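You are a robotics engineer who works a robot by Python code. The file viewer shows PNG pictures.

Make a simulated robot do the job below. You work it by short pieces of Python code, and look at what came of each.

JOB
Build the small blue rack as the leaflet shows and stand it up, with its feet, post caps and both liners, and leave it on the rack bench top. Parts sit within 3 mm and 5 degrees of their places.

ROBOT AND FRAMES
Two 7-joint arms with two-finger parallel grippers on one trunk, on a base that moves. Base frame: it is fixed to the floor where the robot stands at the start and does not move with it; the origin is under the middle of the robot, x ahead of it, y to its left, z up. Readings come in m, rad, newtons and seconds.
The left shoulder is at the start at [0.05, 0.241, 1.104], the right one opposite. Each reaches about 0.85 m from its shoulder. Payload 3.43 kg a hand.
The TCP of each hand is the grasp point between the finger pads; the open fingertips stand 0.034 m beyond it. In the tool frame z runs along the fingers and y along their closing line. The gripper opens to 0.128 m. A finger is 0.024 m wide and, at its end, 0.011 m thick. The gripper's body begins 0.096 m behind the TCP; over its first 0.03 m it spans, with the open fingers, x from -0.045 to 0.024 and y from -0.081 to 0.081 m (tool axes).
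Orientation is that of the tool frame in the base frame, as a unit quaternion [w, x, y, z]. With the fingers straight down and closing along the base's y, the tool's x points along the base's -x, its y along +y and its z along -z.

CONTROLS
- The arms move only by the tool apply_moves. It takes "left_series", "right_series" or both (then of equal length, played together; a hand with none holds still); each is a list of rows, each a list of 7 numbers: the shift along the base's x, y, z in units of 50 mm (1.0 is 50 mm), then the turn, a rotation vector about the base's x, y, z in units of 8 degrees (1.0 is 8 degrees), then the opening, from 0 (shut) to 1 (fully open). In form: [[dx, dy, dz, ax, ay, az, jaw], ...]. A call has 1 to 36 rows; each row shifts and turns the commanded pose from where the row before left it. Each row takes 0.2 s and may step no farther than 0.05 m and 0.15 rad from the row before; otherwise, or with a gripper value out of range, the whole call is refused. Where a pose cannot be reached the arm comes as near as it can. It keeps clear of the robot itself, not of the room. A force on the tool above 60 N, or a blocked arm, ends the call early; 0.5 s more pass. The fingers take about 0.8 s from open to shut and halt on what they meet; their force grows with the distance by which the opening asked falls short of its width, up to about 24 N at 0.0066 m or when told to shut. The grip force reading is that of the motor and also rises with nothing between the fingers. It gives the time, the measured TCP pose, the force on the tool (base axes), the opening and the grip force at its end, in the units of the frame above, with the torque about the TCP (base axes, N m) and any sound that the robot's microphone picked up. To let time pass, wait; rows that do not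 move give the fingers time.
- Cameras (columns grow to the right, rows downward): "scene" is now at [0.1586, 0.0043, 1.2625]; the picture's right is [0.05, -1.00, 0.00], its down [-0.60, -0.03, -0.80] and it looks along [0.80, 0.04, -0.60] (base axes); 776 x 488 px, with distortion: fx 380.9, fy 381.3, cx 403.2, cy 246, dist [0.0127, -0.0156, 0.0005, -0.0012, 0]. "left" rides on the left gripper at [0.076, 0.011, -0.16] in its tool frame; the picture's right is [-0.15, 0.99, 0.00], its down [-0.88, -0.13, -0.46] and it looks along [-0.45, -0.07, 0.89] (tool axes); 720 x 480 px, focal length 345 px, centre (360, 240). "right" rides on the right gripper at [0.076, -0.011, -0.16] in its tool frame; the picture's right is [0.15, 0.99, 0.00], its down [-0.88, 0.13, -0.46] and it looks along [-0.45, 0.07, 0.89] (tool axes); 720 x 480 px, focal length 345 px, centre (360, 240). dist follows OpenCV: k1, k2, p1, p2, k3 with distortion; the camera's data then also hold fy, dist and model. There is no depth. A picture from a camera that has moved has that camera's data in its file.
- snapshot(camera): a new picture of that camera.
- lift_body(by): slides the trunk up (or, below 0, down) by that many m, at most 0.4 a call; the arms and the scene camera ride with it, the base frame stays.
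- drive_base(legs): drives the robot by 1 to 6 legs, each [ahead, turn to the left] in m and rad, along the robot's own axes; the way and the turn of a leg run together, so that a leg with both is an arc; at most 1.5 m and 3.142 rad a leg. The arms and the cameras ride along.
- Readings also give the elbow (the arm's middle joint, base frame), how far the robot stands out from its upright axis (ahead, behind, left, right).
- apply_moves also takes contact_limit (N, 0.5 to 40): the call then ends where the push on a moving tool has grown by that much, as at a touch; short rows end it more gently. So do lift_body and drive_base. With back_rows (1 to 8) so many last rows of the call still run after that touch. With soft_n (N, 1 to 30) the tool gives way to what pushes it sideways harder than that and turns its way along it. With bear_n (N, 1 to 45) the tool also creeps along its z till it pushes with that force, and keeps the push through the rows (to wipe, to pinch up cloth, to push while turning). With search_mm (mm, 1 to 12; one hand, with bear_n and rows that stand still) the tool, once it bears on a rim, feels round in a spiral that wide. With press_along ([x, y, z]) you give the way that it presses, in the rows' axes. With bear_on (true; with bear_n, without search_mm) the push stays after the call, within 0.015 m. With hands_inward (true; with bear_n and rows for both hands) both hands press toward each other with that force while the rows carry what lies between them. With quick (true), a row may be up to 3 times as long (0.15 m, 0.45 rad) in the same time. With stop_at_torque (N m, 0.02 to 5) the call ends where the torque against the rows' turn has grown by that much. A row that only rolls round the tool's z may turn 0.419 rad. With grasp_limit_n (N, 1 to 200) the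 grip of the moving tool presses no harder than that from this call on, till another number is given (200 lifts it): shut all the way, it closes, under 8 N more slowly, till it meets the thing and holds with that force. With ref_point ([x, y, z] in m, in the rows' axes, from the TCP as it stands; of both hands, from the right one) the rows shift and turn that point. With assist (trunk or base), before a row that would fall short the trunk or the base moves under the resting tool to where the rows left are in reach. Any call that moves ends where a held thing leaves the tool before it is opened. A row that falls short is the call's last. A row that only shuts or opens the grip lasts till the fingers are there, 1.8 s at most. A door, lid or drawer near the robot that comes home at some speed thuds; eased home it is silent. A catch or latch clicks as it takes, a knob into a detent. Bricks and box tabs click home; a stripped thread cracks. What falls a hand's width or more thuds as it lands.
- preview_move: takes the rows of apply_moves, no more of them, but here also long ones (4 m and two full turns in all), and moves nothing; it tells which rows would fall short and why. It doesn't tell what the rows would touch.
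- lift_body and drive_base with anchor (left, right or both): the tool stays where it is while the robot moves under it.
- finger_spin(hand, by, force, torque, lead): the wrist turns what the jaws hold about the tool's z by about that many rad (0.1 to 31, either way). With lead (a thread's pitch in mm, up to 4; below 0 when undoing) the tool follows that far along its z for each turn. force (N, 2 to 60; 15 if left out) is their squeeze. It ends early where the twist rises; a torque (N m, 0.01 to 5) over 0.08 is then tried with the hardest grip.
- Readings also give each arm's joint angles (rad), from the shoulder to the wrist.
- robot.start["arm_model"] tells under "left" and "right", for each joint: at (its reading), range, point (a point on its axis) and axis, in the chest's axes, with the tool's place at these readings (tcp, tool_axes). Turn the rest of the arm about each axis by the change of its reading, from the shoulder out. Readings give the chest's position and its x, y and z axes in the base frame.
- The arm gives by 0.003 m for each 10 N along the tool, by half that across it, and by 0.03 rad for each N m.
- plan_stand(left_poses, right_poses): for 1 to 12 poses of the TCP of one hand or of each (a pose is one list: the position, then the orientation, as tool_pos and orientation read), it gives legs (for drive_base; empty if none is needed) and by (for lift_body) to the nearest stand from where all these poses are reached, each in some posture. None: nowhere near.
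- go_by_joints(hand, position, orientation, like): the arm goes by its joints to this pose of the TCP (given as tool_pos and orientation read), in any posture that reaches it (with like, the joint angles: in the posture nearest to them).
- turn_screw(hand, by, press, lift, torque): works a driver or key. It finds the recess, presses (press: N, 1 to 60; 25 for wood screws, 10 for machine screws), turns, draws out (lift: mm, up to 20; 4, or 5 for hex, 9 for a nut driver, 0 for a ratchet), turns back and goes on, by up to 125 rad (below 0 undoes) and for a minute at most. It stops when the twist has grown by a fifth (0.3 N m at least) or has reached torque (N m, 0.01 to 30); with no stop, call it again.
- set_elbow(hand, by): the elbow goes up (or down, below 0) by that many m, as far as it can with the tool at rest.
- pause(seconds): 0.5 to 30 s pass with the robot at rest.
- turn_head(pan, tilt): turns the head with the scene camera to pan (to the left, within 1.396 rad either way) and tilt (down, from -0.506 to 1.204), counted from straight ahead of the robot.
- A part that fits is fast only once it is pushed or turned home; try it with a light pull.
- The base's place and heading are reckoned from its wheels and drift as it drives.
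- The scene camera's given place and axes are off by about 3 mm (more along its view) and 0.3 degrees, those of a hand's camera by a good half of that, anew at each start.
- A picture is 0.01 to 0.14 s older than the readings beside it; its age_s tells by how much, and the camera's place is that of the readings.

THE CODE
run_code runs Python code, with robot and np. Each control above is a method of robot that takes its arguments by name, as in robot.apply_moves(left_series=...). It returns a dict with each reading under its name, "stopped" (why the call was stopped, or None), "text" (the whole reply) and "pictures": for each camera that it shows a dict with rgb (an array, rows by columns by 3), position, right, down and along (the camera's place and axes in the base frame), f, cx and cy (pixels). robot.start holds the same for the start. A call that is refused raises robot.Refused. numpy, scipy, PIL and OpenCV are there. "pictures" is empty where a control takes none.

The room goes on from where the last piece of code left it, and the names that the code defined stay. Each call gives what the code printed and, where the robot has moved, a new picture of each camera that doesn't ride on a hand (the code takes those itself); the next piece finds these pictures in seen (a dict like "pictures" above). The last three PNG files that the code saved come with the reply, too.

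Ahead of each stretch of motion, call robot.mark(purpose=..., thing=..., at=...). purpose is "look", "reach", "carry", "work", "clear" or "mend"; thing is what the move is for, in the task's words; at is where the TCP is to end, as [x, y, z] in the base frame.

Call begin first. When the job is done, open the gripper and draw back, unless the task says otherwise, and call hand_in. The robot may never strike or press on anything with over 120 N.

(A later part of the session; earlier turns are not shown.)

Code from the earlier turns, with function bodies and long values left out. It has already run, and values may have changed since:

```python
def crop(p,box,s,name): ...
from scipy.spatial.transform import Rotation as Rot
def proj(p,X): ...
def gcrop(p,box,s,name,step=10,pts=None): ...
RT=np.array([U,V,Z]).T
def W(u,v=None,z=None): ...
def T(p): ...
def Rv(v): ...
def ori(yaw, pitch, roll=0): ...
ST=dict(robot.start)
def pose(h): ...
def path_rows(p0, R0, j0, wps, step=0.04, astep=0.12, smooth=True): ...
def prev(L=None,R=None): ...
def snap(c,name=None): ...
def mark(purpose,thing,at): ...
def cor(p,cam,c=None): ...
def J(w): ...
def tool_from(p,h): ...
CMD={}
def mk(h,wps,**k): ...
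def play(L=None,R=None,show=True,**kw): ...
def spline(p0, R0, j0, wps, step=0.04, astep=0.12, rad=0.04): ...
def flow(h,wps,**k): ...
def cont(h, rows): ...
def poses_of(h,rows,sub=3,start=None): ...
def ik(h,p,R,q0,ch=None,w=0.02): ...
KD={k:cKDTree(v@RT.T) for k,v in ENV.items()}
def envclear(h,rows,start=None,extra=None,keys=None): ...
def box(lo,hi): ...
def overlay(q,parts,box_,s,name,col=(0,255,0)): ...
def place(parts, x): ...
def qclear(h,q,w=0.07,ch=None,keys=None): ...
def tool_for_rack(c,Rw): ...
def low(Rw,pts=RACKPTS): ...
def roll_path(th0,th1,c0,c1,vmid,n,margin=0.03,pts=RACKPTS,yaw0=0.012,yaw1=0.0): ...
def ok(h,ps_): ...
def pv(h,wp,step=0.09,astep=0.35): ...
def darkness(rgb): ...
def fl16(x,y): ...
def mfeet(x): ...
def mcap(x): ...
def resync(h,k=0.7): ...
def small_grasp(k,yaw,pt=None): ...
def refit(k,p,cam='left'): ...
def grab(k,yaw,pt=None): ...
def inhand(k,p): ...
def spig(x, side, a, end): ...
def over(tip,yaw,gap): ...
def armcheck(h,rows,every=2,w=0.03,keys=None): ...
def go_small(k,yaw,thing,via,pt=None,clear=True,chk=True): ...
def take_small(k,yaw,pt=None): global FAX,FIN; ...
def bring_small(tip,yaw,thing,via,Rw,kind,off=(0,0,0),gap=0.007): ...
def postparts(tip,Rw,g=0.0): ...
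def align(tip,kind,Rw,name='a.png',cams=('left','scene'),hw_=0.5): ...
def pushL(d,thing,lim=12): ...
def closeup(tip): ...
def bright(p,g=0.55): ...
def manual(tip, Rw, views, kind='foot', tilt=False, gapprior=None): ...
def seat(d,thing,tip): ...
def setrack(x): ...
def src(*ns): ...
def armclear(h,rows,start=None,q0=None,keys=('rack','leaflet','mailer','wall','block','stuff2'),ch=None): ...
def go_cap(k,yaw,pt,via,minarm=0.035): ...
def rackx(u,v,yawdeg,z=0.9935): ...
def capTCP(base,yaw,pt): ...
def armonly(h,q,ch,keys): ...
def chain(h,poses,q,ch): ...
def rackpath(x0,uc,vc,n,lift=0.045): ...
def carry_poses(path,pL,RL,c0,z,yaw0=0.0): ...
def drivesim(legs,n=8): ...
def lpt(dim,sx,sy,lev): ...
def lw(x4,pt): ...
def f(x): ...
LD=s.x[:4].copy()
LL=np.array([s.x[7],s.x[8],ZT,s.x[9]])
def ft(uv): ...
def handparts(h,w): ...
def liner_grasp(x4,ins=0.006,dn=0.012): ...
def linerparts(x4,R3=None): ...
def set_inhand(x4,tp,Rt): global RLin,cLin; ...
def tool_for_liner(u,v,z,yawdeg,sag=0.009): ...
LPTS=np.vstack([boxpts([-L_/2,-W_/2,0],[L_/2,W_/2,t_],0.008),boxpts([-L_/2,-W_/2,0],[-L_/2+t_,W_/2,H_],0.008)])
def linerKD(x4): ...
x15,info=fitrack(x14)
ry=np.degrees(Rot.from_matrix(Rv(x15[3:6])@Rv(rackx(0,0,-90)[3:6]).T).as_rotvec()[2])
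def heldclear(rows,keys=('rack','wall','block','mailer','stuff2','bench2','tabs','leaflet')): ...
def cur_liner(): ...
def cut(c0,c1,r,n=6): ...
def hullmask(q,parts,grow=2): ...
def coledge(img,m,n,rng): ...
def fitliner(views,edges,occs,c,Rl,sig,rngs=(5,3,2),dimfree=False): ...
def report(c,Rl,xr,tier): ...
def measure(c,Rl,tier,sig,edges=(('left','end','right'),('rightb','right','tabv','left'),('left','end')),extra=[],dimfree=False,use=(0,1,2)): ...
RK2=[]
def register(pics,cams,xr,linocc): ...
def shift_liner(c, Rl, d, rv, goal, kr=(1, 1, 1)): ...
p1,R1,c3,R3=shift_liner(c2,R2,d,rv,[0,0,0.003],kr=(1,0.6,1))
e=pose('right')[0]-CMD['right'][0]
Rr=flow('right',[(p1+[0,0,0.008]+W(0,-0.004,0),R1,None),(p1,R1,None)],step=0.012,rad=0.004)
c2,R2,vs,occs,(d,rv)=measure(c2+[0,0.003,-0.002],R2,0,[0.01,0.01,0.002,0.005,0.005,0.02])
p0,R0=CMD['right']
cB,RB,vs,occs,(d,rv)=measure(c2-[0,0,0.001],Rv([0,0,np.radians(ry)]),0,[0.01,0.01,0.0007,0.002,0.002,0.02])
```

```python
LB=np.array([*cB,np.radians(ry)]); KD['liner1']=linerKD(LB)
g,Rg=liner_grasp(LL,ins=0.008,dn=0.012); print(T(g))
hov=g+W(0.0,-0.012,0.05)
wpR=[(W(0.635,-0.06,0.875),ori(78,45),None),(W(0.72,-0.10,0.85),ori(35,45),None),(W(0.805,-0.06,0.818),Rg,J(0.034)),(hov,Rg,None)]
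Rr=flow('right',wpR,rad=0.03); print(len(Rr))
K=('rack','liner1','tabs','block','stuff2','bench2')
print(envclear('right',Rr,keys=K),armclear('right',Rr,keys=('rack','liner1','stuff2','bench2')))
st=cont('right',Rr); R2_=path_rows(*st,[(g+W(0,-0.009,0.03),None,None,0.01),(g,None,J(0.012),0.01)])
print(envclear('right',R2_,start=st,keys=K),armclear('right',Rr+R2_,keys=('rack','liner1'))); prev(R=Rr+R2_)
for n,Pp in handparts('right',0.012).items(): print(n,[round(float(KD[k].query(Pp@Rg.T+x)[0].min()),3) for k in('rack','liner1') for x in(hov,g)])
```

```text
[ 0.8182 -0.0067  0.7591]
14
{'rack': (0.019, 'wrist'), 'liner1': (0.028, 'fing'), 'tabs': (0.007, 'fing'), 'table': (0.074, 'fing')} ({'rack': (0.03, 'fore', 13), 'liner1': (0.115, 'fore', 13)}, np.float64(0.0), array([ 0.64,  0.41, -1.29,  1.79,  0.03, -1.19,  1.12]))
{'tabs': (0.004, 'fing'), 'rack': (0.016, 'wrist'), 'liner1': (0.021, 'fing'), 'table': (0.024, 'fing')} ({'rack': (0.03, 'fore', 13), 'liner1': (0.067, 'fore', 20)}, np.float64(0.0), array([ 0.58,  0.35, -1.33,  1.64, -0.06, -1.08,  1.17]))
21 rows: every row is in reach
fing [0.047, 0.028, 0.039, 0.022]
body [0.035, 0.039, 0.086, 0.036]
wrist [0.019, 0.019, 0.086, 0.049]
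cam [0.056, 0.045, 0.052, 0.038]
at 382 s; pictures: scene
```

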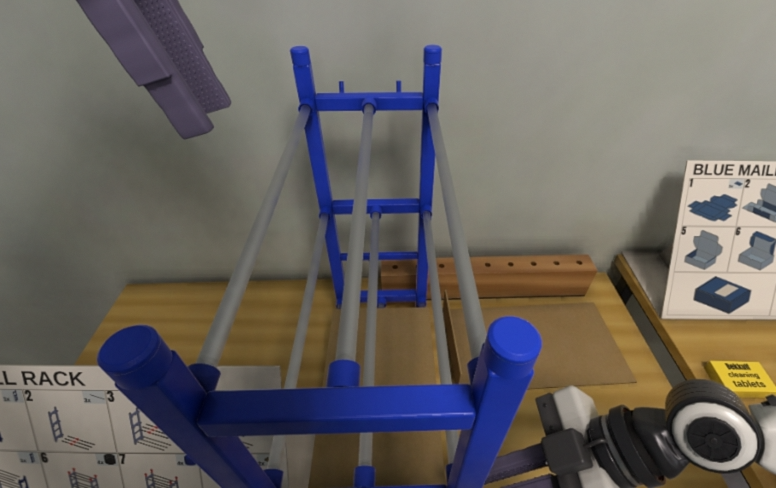

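```python
hov=g+W(0.0,-0.021,0.053)
wpR=[(W(0.635,-0.06,0.875),ori(78,45),None),(W(0.72,-0.10,0.85),ori(35,45),J(0.03)),(W(0.805,-0.07,0.82),Rg,J(0.056)),(hov,Rg,None)]
Rr=flow('right',wpR,rad=0.03); c=envclear('right',Rr,keys=K); print(c); assert c['rack'][0]>0.022 and c['tabs'][0]>0.007
mark("reach","liner",g); r=play(R=Rr); print(qclear('right',ST['right_joint angles'],0.056))
pr=snap('right'); qr=cor(pr,'right'); pts=[lw(LL,lpt(LD,sx,sy,lv)) for sx in'oi' for sy in(-1,1) for lv in'tH']
gcrop(bright(pr,0.7),(290,40,490,260),5,'a.png',pts=proj(qr,pts)); crop(bright(snap('left'),0.8),(200,100,520,340),4,'b.png')
```

```text
{'rack': (0.028, 'wrist'), 'liner1': (0.027, 'fing'), 'tabs': (0.01, 'fing'), 'table': (0.077, 'fing')}
t 385.6 stopped: None
  right T [ 0.8176 -0.0267  0.814 ] z [ 0.7064  0.0213 -0.7075] y [-0.0259  0.9997  0.0043] F [-0.1 -0.2  0.2] M [ 0.02  0.01 -0.01] w 0.0563 gf 0.0 
     elbow [ 0.4847 -0.2848  0.9964] q [0.681, 0.452, -1.328, 1.819, 0.063, -1.18, 1.154]
  > right joints allow a turn about the tool's z of: [2.269, -5.236]
   read-cmd mm [-0.6  0.9  1.9] mrad [4.3 0.6 1.4]
{'tabs': (0.013, 'fing'), 'rack': (0.028, 'wrist'), 'liner1': (0.027, 'fing')}
at 386 s; pictures: scene, a.png, b.png
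```

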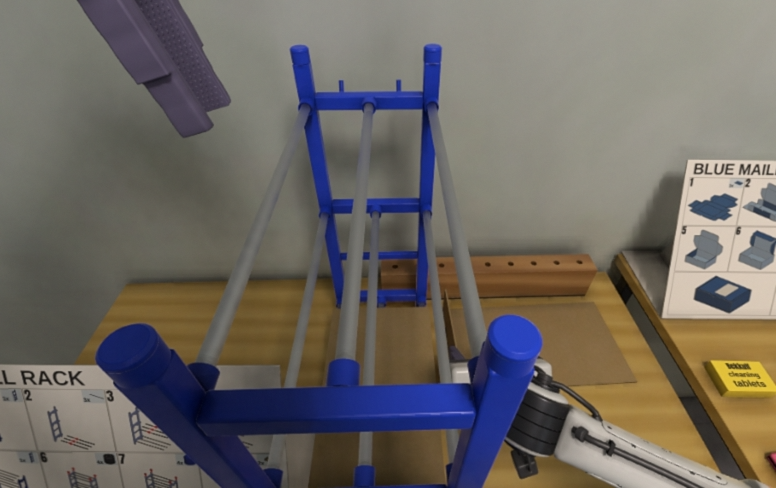

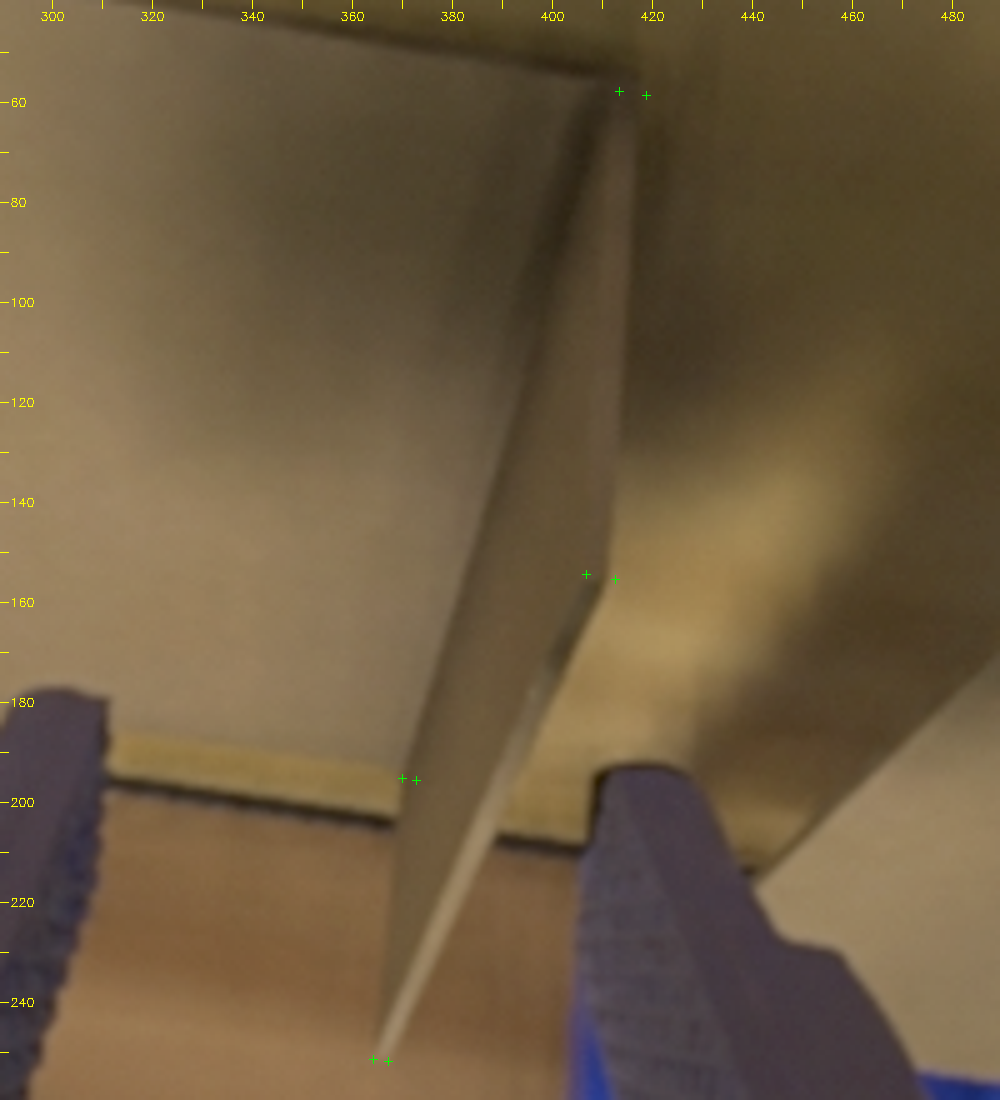

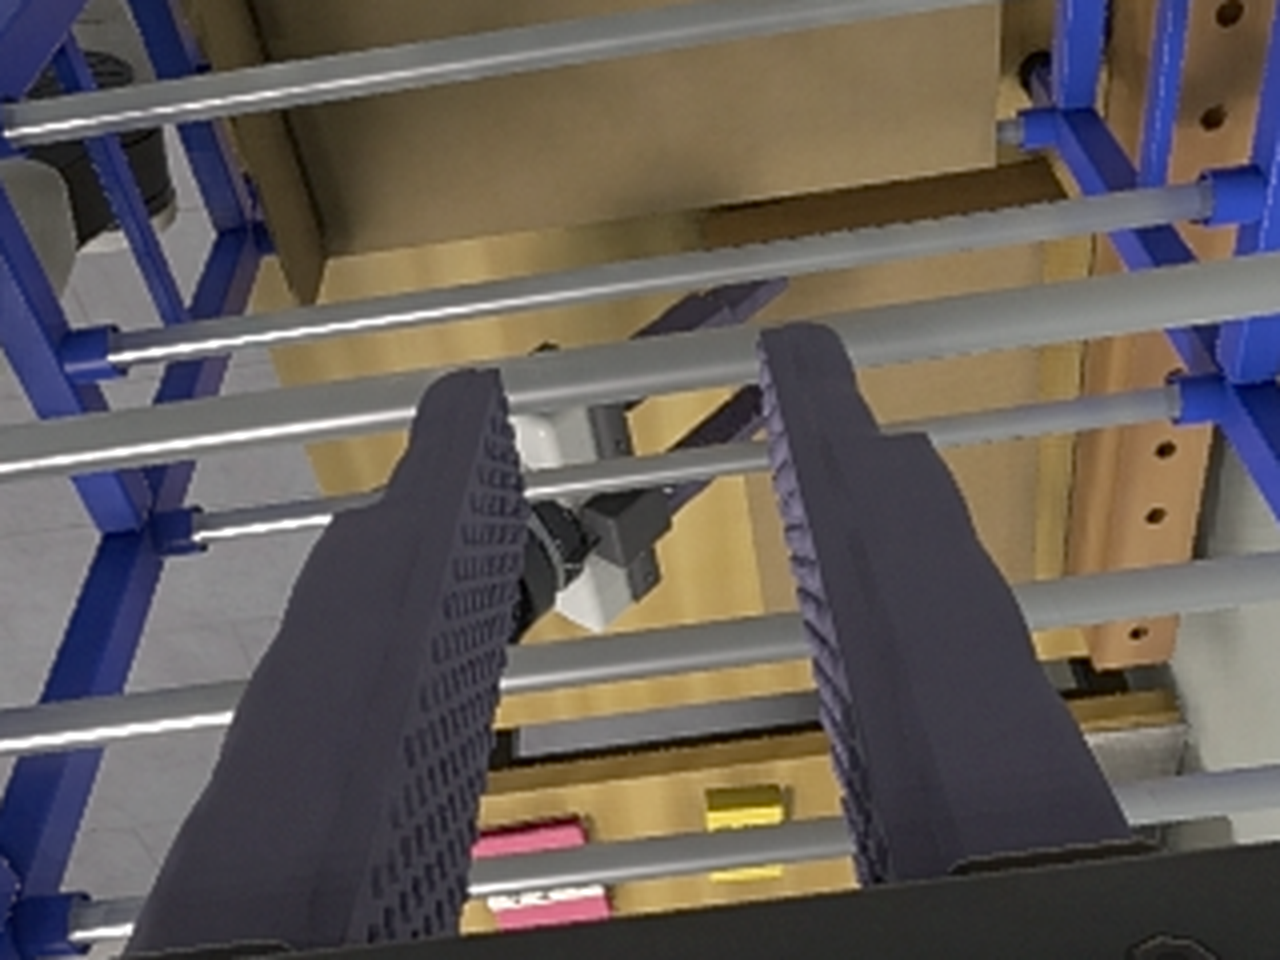

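```python
e=pose('right')[0]-CMD['right'][0]; tgt=g+W(0,-0.002,0)-0.6*e
Rr=mk('right',[(tgt+W(0,-0.013,0.018),None,J(0.044),0.008),(tgt,None,J(0.022),0.006)])
print(envclear('right',Rr,keys=K))
r=play(R=Rr,contact_limit=3); assert not r['stopped']
r=play(R=[[0,0,0,0,0,0,0]])
prA=snap('right'); tpA,RtA=tool_from(prA,'right'); set_inhand(LL,tpA,RtA); print(cLin); HL=LPTS@RLin.T+cLin
pp,RR=pose('right'); overlay(cor(bright(prA,0.7),'right'),[(Pp@RLin.T+cLin)@RtA.T+tpA for Pp in(box([-LD[0]/2,-LD[1]/2,0],[LD[0]/2,LD[1]/2,LD[2]]),box([-LD[0]/2,-LD[1]/2,0],[-LD[0]/2+LD[2],LD[1]/2,LD[3]]))],(0,20,520,300),2.6,'a.png')
```

```text
{'tabs': (0.005, 'fing'), 'rack': (0.021, 'wrist'), 'liner1': (0.019, 'fing'), 'table': (0.022, 'fing')}
t 388.3 stopped: None
  right T [ 0.8172 -0.0092  0.7581] z [ 0.7052  0.0181 -0.7088] y [-0.0215  0.9998  0.0041] F [ 0.4 -0.5 -0.8] M [ 0.01 -0.   -0.01] w 0.0225 gf 0.1 
     elbow [ 0.4785 -0.2575  0.9742] q [0.62, 0.367, -1.37, 1.642, -0.044, -1.075, 1.213]
  > right joints allow a turn about the tool's z of: [2.094, -5.236]
   read-cmd mm [-1.4  0.1  0.1] mrad [ 4.1  2.5 -3. ]
t 389.1 stopped: None
  right T [ 0.8181 -0.0101  0.7585] z [ 0.705  0.017 -0.709] y [-0.0226  0.9997  0.0015] F [0.2 0.4 0.5] M [-0.03 -0.03  0.03] w 0.0025 gf 23.8 
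     elbow [ 0.4826 -0.2592  0.9763] q [0.62, 0.37, -1.368, 1.644, -0.042, -1.075, 1.211]
  > right joints allow a turn about the tool's z of: [2.094, -5.236]
   read-cmd mm [-0.5 -0.9  0.5] mrad [ 1.4  2.7 -1.9]
[-0.0222 -0.1679  0.0984]
at 389 s; pictures: scene, a.png
```

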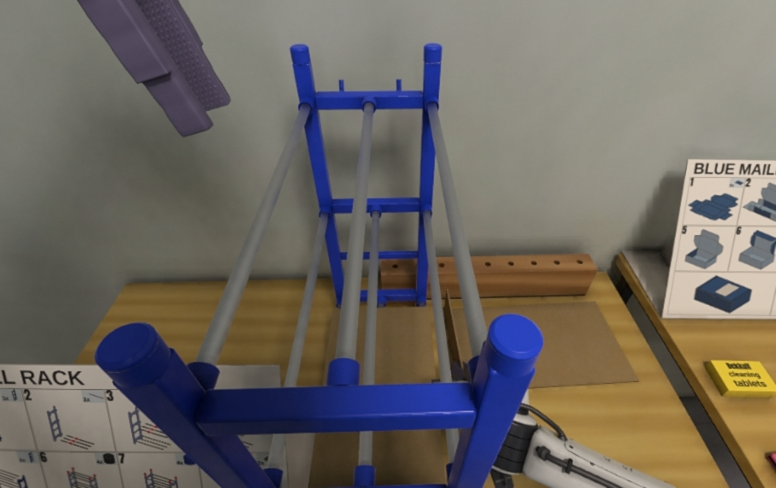

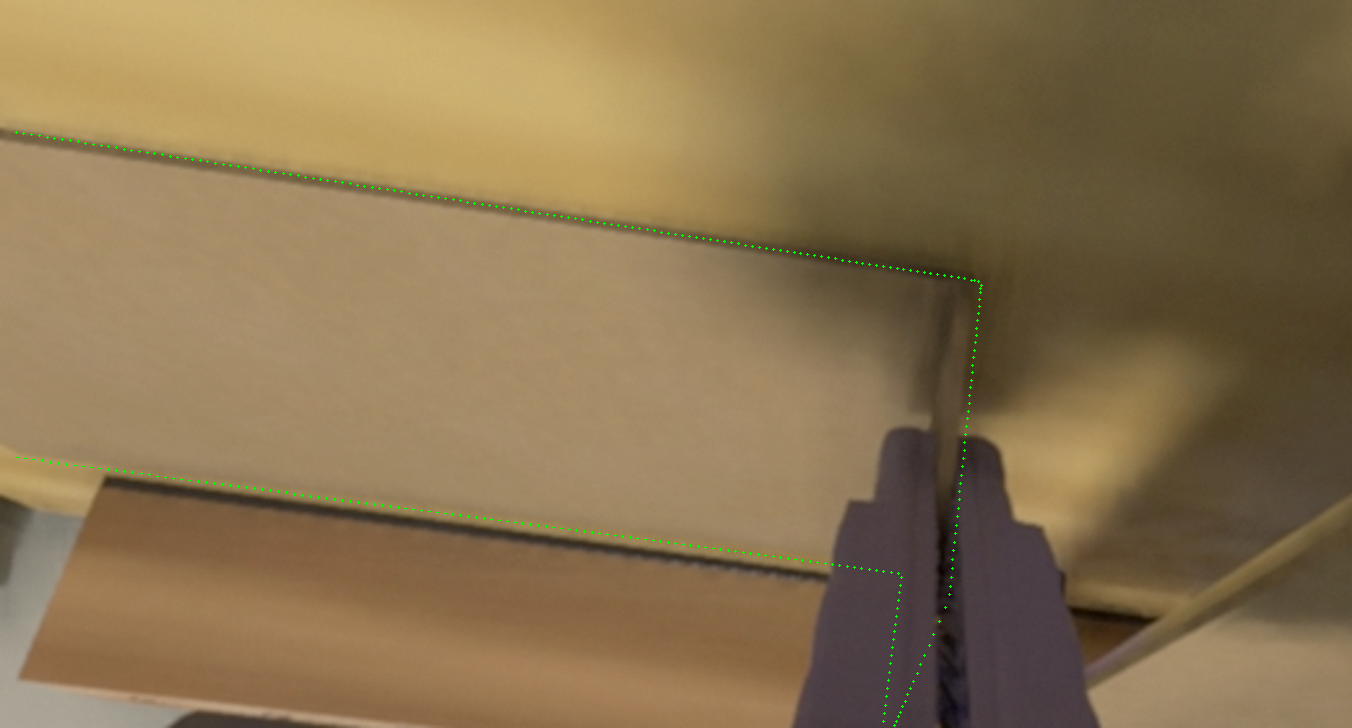

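```python
y0=np.degrees(LL[3]); zm=x15[2]+0.006
wps=[(0.906,-0.200,0.722,y0),(0.875,-0.212,0.765,y0+7),(0.845,-0.208,0.85,y0+27),(0.81,-0.16,0.985,y0+60),(0.788,-0.09,1.034,ry),(x15[0],x15[1]-0.035,zm+0.018,ry)]
wpR=[(*tool_for_liner(*w),None) for w in wps]
p0,R0=CMD['right']
Rr=mk('right',[(p0+W(0,-0.001,0.006),None,None)]); Rr+=spline(*cont('right',Rr),wpR,step=0.032,astep=0.09,rad=0.03); print(len(Rr))
K2=('rack','liner1','wall','block','mailer','stuff2','bench2')
print(envclear('right',Rr,keys=K2),envclear('right',Rr[2:-2],start=cont('right',Rr[:2]),keys=K2),heldclear(Rr,keys=K2+('leaflet',)),armclear('right',Rr,keys=('rack','stuff2','bench2','mailer')))
fin=(*tool_for_liner(x15[0],x15[1],zm,ry),None); prev(R=Rr+path_rows(*cont('right',Rr),[fin])); print(envclear('right',path_rows(*cont('right',Rr),[fin]),start=cont('right',Rr),keys=K2))
print({n:round(float(KD['rack'].query(Pp@fin[1].T+fin[0]+[0,0,0.01])[0].min()),3) for n,Pp in handparts('right',0.012).items()})
q=np.array(ST['right_joint angles'])
for p_,R_,j in poses_of('right',Rr+path_rows(*cont('right',Rr),[fin]),sub=1):
    q,_,_=ik('right',p_,R_,q); print(q[2:].round(2),end=' | ')
```

```text
26
{'rack': (0.016, 'fing'), 'liner1': (0.025, 'fing'), 'table': (0.025, 'fing')} {'rack': (0.042, 'body'), 'liner1': (0.057, 'fing'), 'table': (0.054, 'fing')} {'rack': (0.018, 51), 'liner1': (0.041, 0), 'wall': (0.074, 21), 'block': (0.023, 0), 'mailer': (0.052, 7), 'bench2': (0.022, 7), 'stuff2': (0.04, 10), 'leaflet': (0.084, 51)} ({'rack': (0.046, 'fore', 0)}, np.float64(0.0), array([ 1.36,  0.95, -1.23,  2.3 ,  1.95, -1.07, -0.52]))
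27 rows: every row is in reach
{'rack': (0.009, 'fing')}
{'fing': 0.009, 'body': 0.028, 'wrist': 0.073, 'cam': 0.131}
[-1.37  1.66 -0.04 -1.09  1.2 ] | [-1.36  1.76  0.   -1.11  1.18] | [-1.36  1.89  0.05 -1.1   1.14] | [-1.36  2.02  0.09 -1.1   1.11] | [-1.37  2.14  0.16 -1.05  1.04] | [-1.37  2.24  0.24 -0.98  0.97] | [-1.38  2.32  0.35 -0.9   0.87] | [-1.39  2.39  0.49 -0.8   0.75] | [-1.39  2.42  0.68 -0.72  0.57] | [-1.38  2.44  0.93 -0.65  0.34] | [-1.35  2.44  1.22 -0.64  0.06] | [-1.31  2.43  1.51 -0.66 -0.23] | [-1.27  2.41  1.76 -0.73 -0.47] | [-1.23  2.37  1.96 -0.83 -0.66] | [-1.2   2.32  2.08 -0.93 -0.79] | [-1.18  2.27  2.16 -1.03 -0.89] | [-1.16  2.21  2.21 -1.13 -0.97] | [-1.14  2.15  2.25 -1.22 -1.04] | [-1.12  2.09  2.28 -1.32 -1.09] | [-1.12  2.05  2.3  -1.39 -1.13] | [-1.12  2.09  2.28 -1.35 -1.07] | [-1.13  2.16  2.23 -1.28 -0.97] | [-1.15  2.21  2.18 -1.22 -0.87] | [-1.17  2.25  2.11 -1.17 -0.76] | [-1.2   2.29  2.03 -1.12 -0.64] | [-1.23  2.3   1.95 -1.07 -0.52] | [-1.3   2.31  1.81 -1.01 -0.4 ] |
at 389 s; pictures: scene
```

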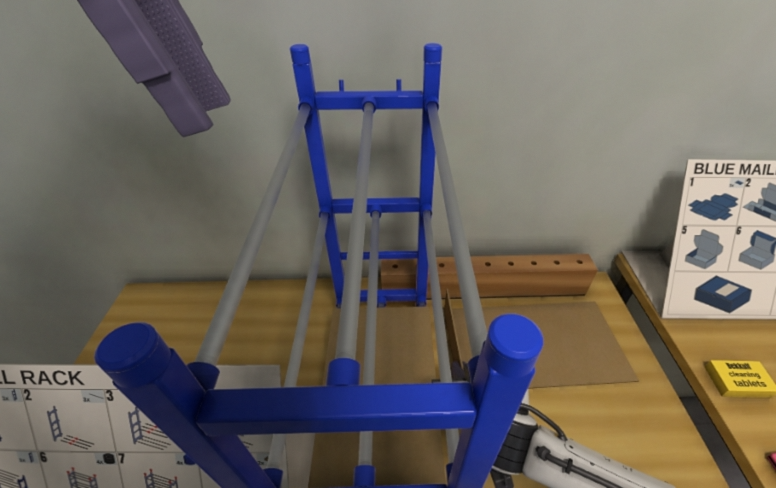

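```python
wps=[(0.906,-0.200,0.722,y0),(0.878,-0.212,0.77,y0+7),(0.858,-0.208,0.85,y0+27),(0.828,-0.165,0.975,y0+60),(0.789,-0.09,1.034,ry),(x15[0],x15[1]-0.035,zm+0.018,ry)]
wpR=[(*tool_for_liner(*w),None) for w in wps]
Rr=mk('right',[(p0+W(0,-0.001,0.006),None,None)]); Rr+=spline(*cont('right',Rr),wpR,step=0.032,astep=0.09,rad=0.03)
hc=heldclear(Rr,keys=K2+('leaflet',)); print(hc); t=prev(R=Rr); assert t['text'].startswith('every') and min(v[0] for v in hc.values())>0.015
mark("carry","liner",fin[0]); r=play(R=Rr)
c,Rl=cur_liner(); report(c,Rl,x15,1)
c2,R2,vs,occs,(d,rv)=measure(c,Rl,1,[0.01,0.01,0.004,0.005,0.005,0.02],edges=(('left','end','right'),('rightb','right','tabv','left'),('left','end','right')))
overlay(bright(vs[0],0.8),linerparts(c2,R2)+place(RK2,x15),(150,40,570,310),3.3,'a.png')
overlay(bright(vs[1],0.8),linerparts(c2,R2)+place(RK2,x15),(200,50,480,260),4.5,'b.png')
```

```text
{'rack': (0.018, 51), 'liner1': (0.041, 0), 'wall': (0.059, 21), 'block': (0.023, 0), 'mailer': (0.052, 7), 'bench2': (0.024, 7), 'stuff2': (0.041, 10), 'leaflet': (0.084, 51)}
26 rows: every row is in reach
t 394.8 stopped: None
  right T [0.6153 0.0126 1.0703] z [ 0.0157  0.7025 -0.7115] y [-0.9998  0.0185 -0.0038] F [ 0.1  0.1 -0.7] M [-0.03  0.11  0.  ] w 0.0023 gf 23.7 
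     elbow [ 0.4617 -0.4093  1.1898] q [1.435, 0.972, -1.312, 2.309, 1.979, -1.031, -0.531]
  > right joints allow a turn about the tool's z of: [4.189, -2.443]
   read-cmd mm [-2.4 -0.9 -2.4] mrad [-2.6  3.1 -6.8]
liner off its place mm [ -1.5 -37.2  14.9] mrad [-2.6  3.1 -6.8]
left [673] [0.31] [[-1.8 -3.1 -0.6  2.4  0.3  3. ]]
right [230] [0.33] [[-0.4 -3.   9.8  0.1  1.1 -0.4]]
scene [333] [0.26] [[ 0.1 -0.3  1.4 -0.5  0.2 -0.3]]
    {'left': (36, 0.07), 'end': (28, 0.26), 'right': (15, -0.55)}
    {'rightb': (22, 0.09), 'right': (22, -0.43), 'tabv': (6, 0.06), 'left': (37, -0.03)}
    {'left': (14, 0.39), 'end': (22, -0.33)}
[ 2.7  3.2 -2.5 -1.7 -0.9 -7.9  0.   0. ]
liner off its place mm [  1.1 -34.   12.3] mrad [ -4.3   2.1 -14.7]
at 395 s; pictures: scene, a.png, b.png
```

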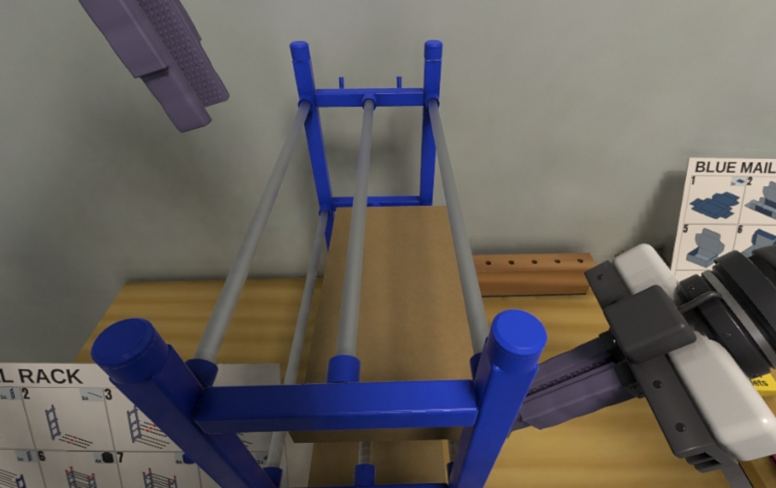

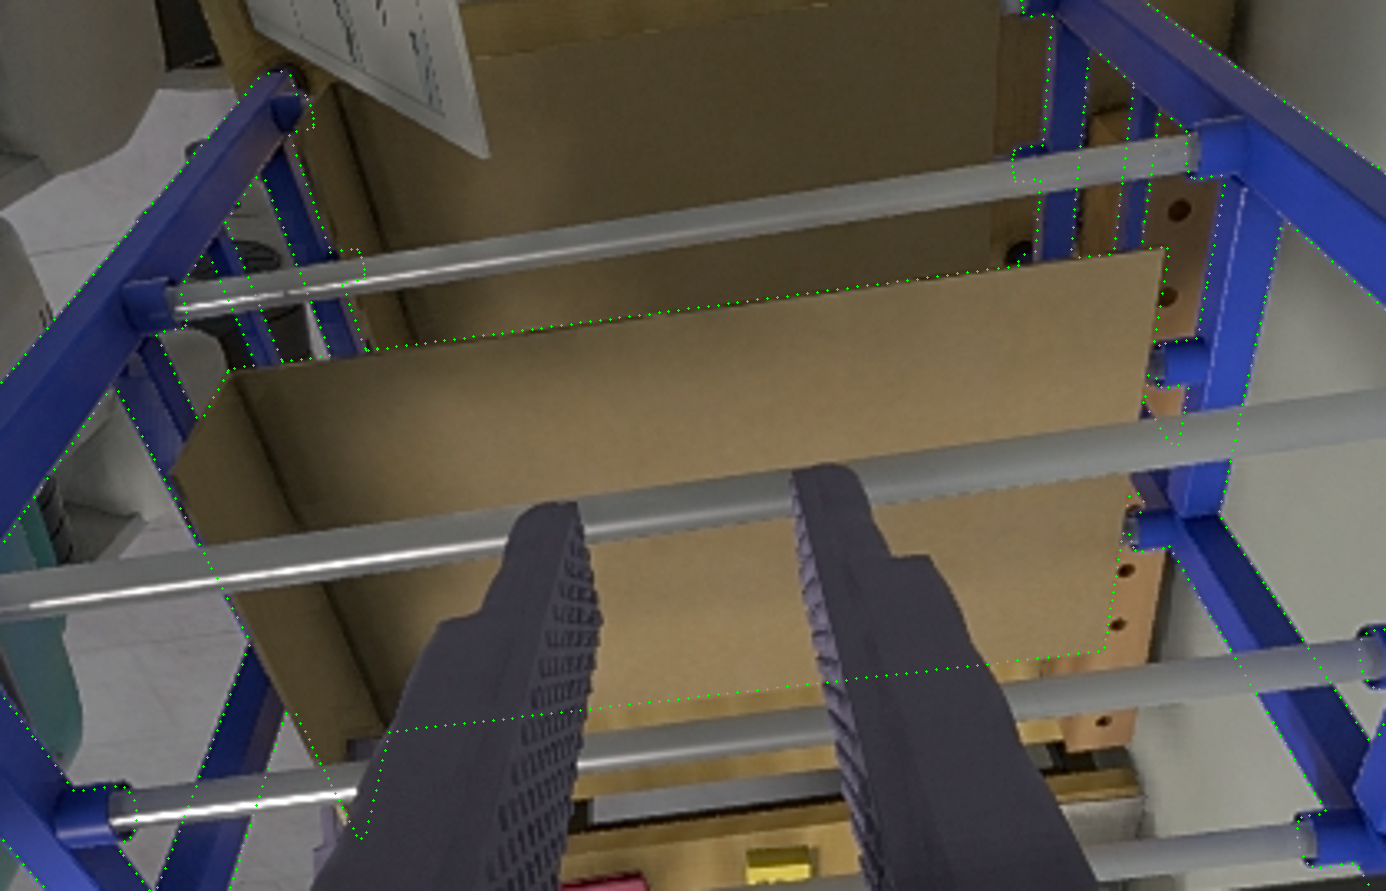

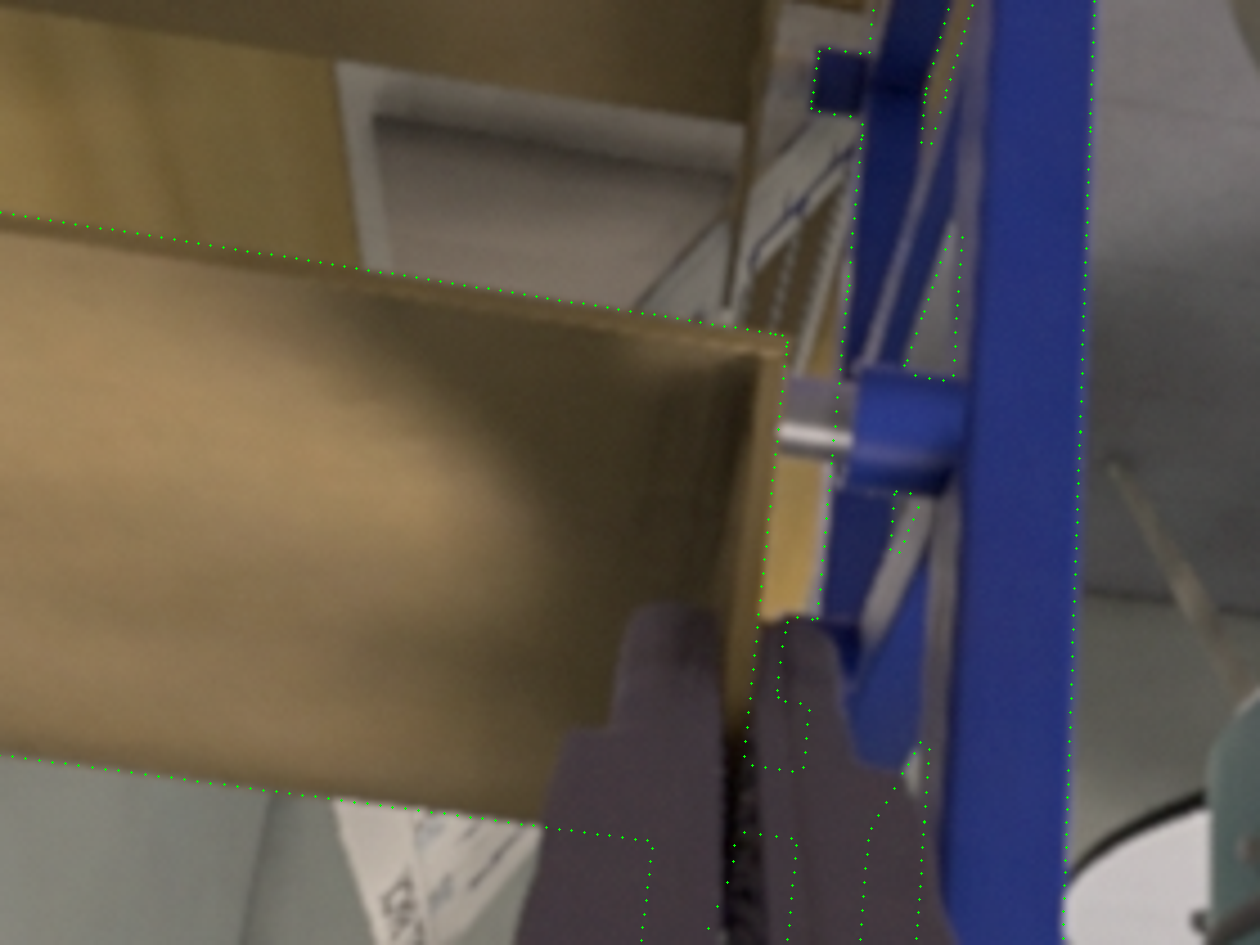

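```python
p1,R1,c3,R3=shift_liner(c2,R2,d,rv,[0,0,0.003],kr=(1,1,1))
e=pose('right')[0]-CMD['right'][0]; er=Rot.from_matrix(pose('right')[1]@CMD['right'][1].T).as_rotvec()
p1=p1-0.5*e+W(0,0.001,0); R1=Rv(-0.4*er)@R1
Rr=flow('right',[(p1+[0,0,0.006]+W(0,-0.004,0),R1,None),(p1,R1,None)],step=0.011,rad=0.004)+[[0,0,0,0,0,0,0]]
print(envclear('right',Rr,keys=('rack',)))
r=play(R=Rr)
E1=(('left','end','right'),('rightb','right','tabv','left'),('left','end','right'))
c2,R2,vs,occs,(d,rv)=measure(c3,R3,1,[0.01,0.01,0.003,0.005,0.005,0.02],edges=E1,extra=linerparts(LB)[1:])
overlay(bright(vs[0],0.8),linerparts(c2,R2)+place(RK2,x15),(150,40,570,310),3.3,'a.png')
overlay(bright(vs[1],0.8),linerparts(c2,R2)+place(RK2,x15),(200,50,480,260),4.5,'b.png')
```

```text
{'rack': (0.009, 'fing')}
t 396.0 stopped: None
  right T [0.6169 0.0447 1.0606] z [ 0.0065  0.7091 -0.705 ] y [-1.      0.0004 -0.0088] F [-0.7  0.6 -0.1] M [-0.04  0.1  -0.03] w 0.0023 gf 24.1 
     elbow [ 0.4853 -0.3906  1.1844] q [1.424, 0.866, -1.347, 2.307, 1.881, -0.986, -0.447]
  > right joints allow a turn about the tool's z of: [4.189, -2.618]
   read-cmd mm [-0.  -0.5 -0.8] mrad [ 3.7 -1.7  0.7]
left [623] [0.29] [[-1.4 -3.6 -0.3  2.4  0.8  3.2]]
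right [210] [0.27] [[-0.4  1.3  4.5 -0.   1.3  0.2]]
scene [348] [0.26] [[ 0.4 -0.6  1.8  0.1  0.4 -0.5]]
    {'left': (37, 0.14), 'end': (25, 0.16), 'right': (16, -0.14)}
    {'rightb': (16, 0.11), 'right': (22, -0.43), 'tabv': (7, -0.04), 'left': (36, -0.05)}
    {'left': (33, 0.52), 'end': (21, -0.27), 'right': (33, -0.25)}
[-0.9 -0.1  1.9 -3.5 -5.5 10.6 -0.   0. ]
liner off its place mm [-0.9 -0.1  4.9] mrad [-3.4 -5.6 10.6]
at 396 s; pictures: scene, a.png, b.png
```

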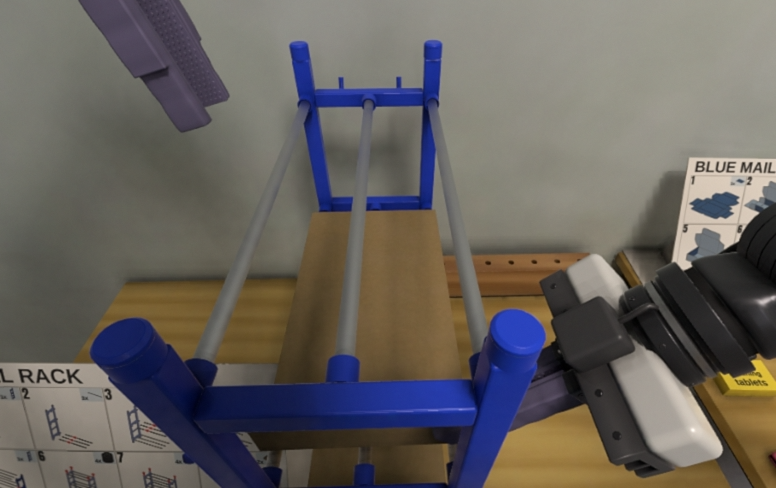

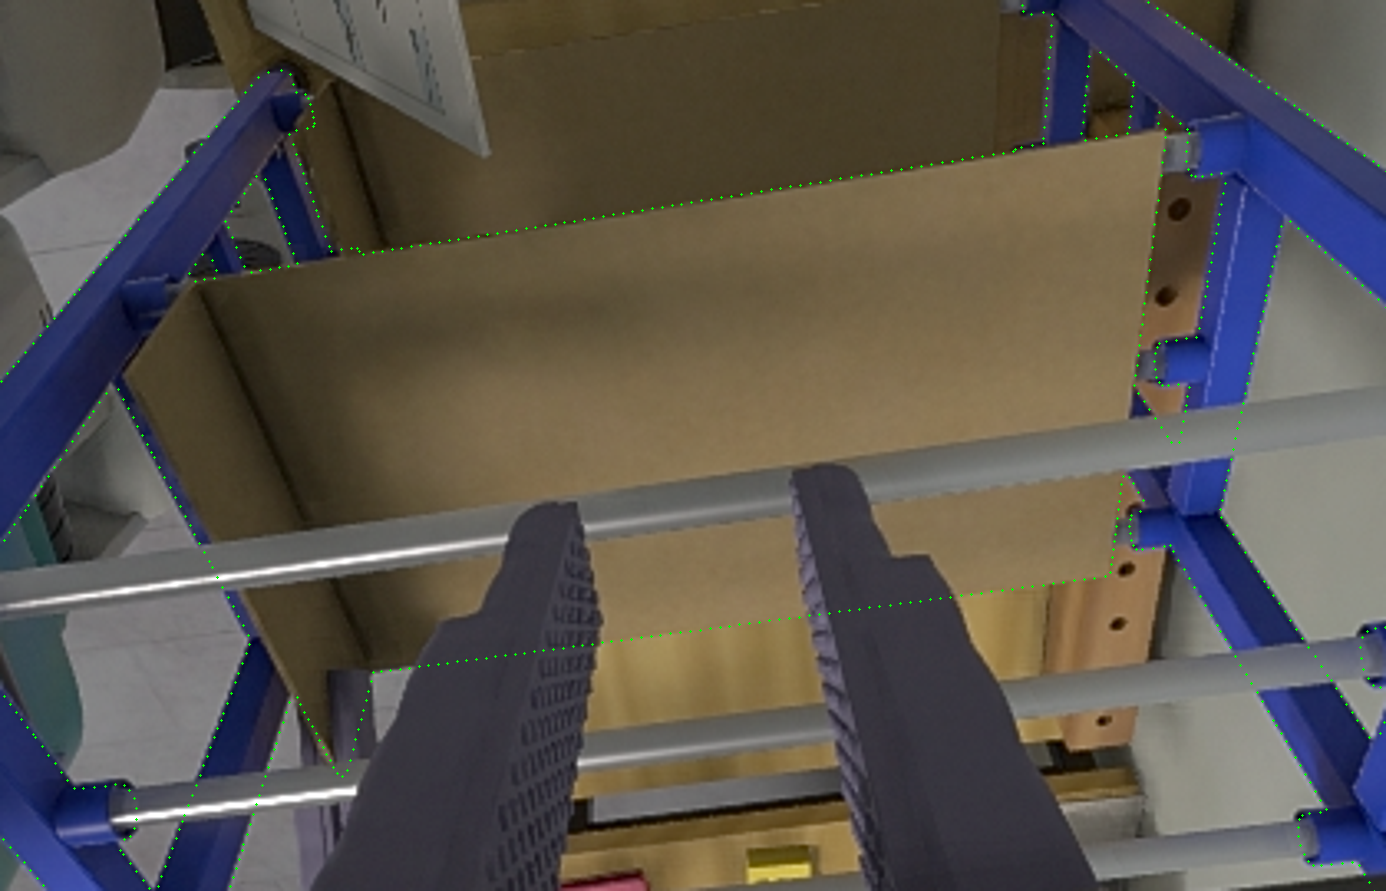

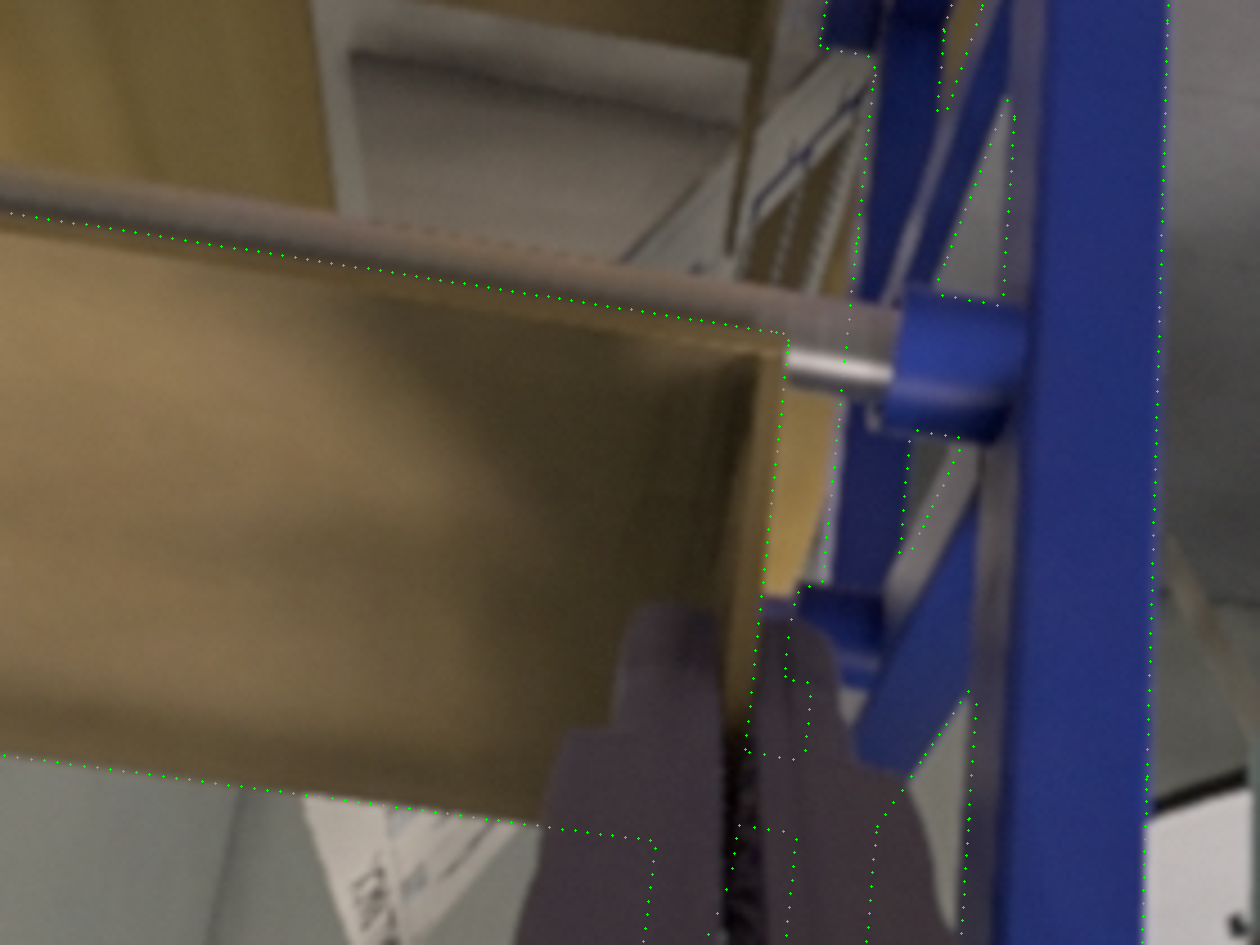

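```python
p0,R0=CMD['right']; cw=W(c2); dR=Rv([0,0,-0.008]); p1=cw+dR@(p0-cw)+W(0.0008,-0.0002,-0.0036)
r=play(R=mk('right',[(p1+[0,0,0.002],dR@R0,None),(p1,None,None)])+[[0,0,0,0,0,0,0]])
c2,R2,vs,occs,(d,rv)=measure(c2+[0.0008,0,-0.0036],Rv([0,0,-0.008])@R2,1,[0.01,0.01,0.002,0.005,0.005,0.02],edges=E1,extra=linerparts(LB)[1:])
overlay(bright(vs[0],0.8),linerparts(c2,R2)+place(RK2,x15),(150,40,570,310),3.3,'a.png')
overlay(bright(vs[1],0.8),linerparts(c2,R2)+place(RK2,x15),(200,50,480,260),4.5,'b.png')
```

```text
t 396.7 stopped: None
  right T [0.6162 0.0455 1.0581] z [ 0.0116  0.7079 -0.7062] y [-0.9999  0.0101 -0.0062] F [-0.4  0.3 -0.1] M [-0.03  0.08 -0.03] w 0.0023 gf 23.8 
     elbow [ 0.4904 -0.3932  1.1838] q [1.421, 0.864, -1.354, 2.314, 1.864, -0.977, -0.429]
  > right joints allow a turn about the tool's z of: [4.189, -2.618]
   read-cmd mm [-0.8 -0.9  0.3] mrad [ 2.1  0.9 -1.1]
left [621] [0.3] [[-1.5 -3.4 -0.1  2.3  0.9  3.2]]
right [220] [0.25] [[-0.5  0.9  8.   0.3  1.8 -0.2]]
scene [349] [0.27] [[ 0.5 -0.9  1.8  0.2  0.4 -0.4]]
    {'left': (37, 0.07), 'end': (28, 0.17), 'right': (13, -0.2)}
    {'rightb': (18, 0.1), 'right': (22, -0.5), 'tabv': (7, -0.1), 'left': (36, -0.04)}
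    {'left': (33, 0.48), 'end': (21, -0.7), 'right': (31, -0.36)}
[-0.7 -0.1  0.6 -1.2  2.6 -1.8 -0.   0. ]
liner off its place mm [-0.7 -0.2  1.9] mrad [-4.7 -2.9  0.8]
at 397 s; pictures: scene, a.png, b.png
```

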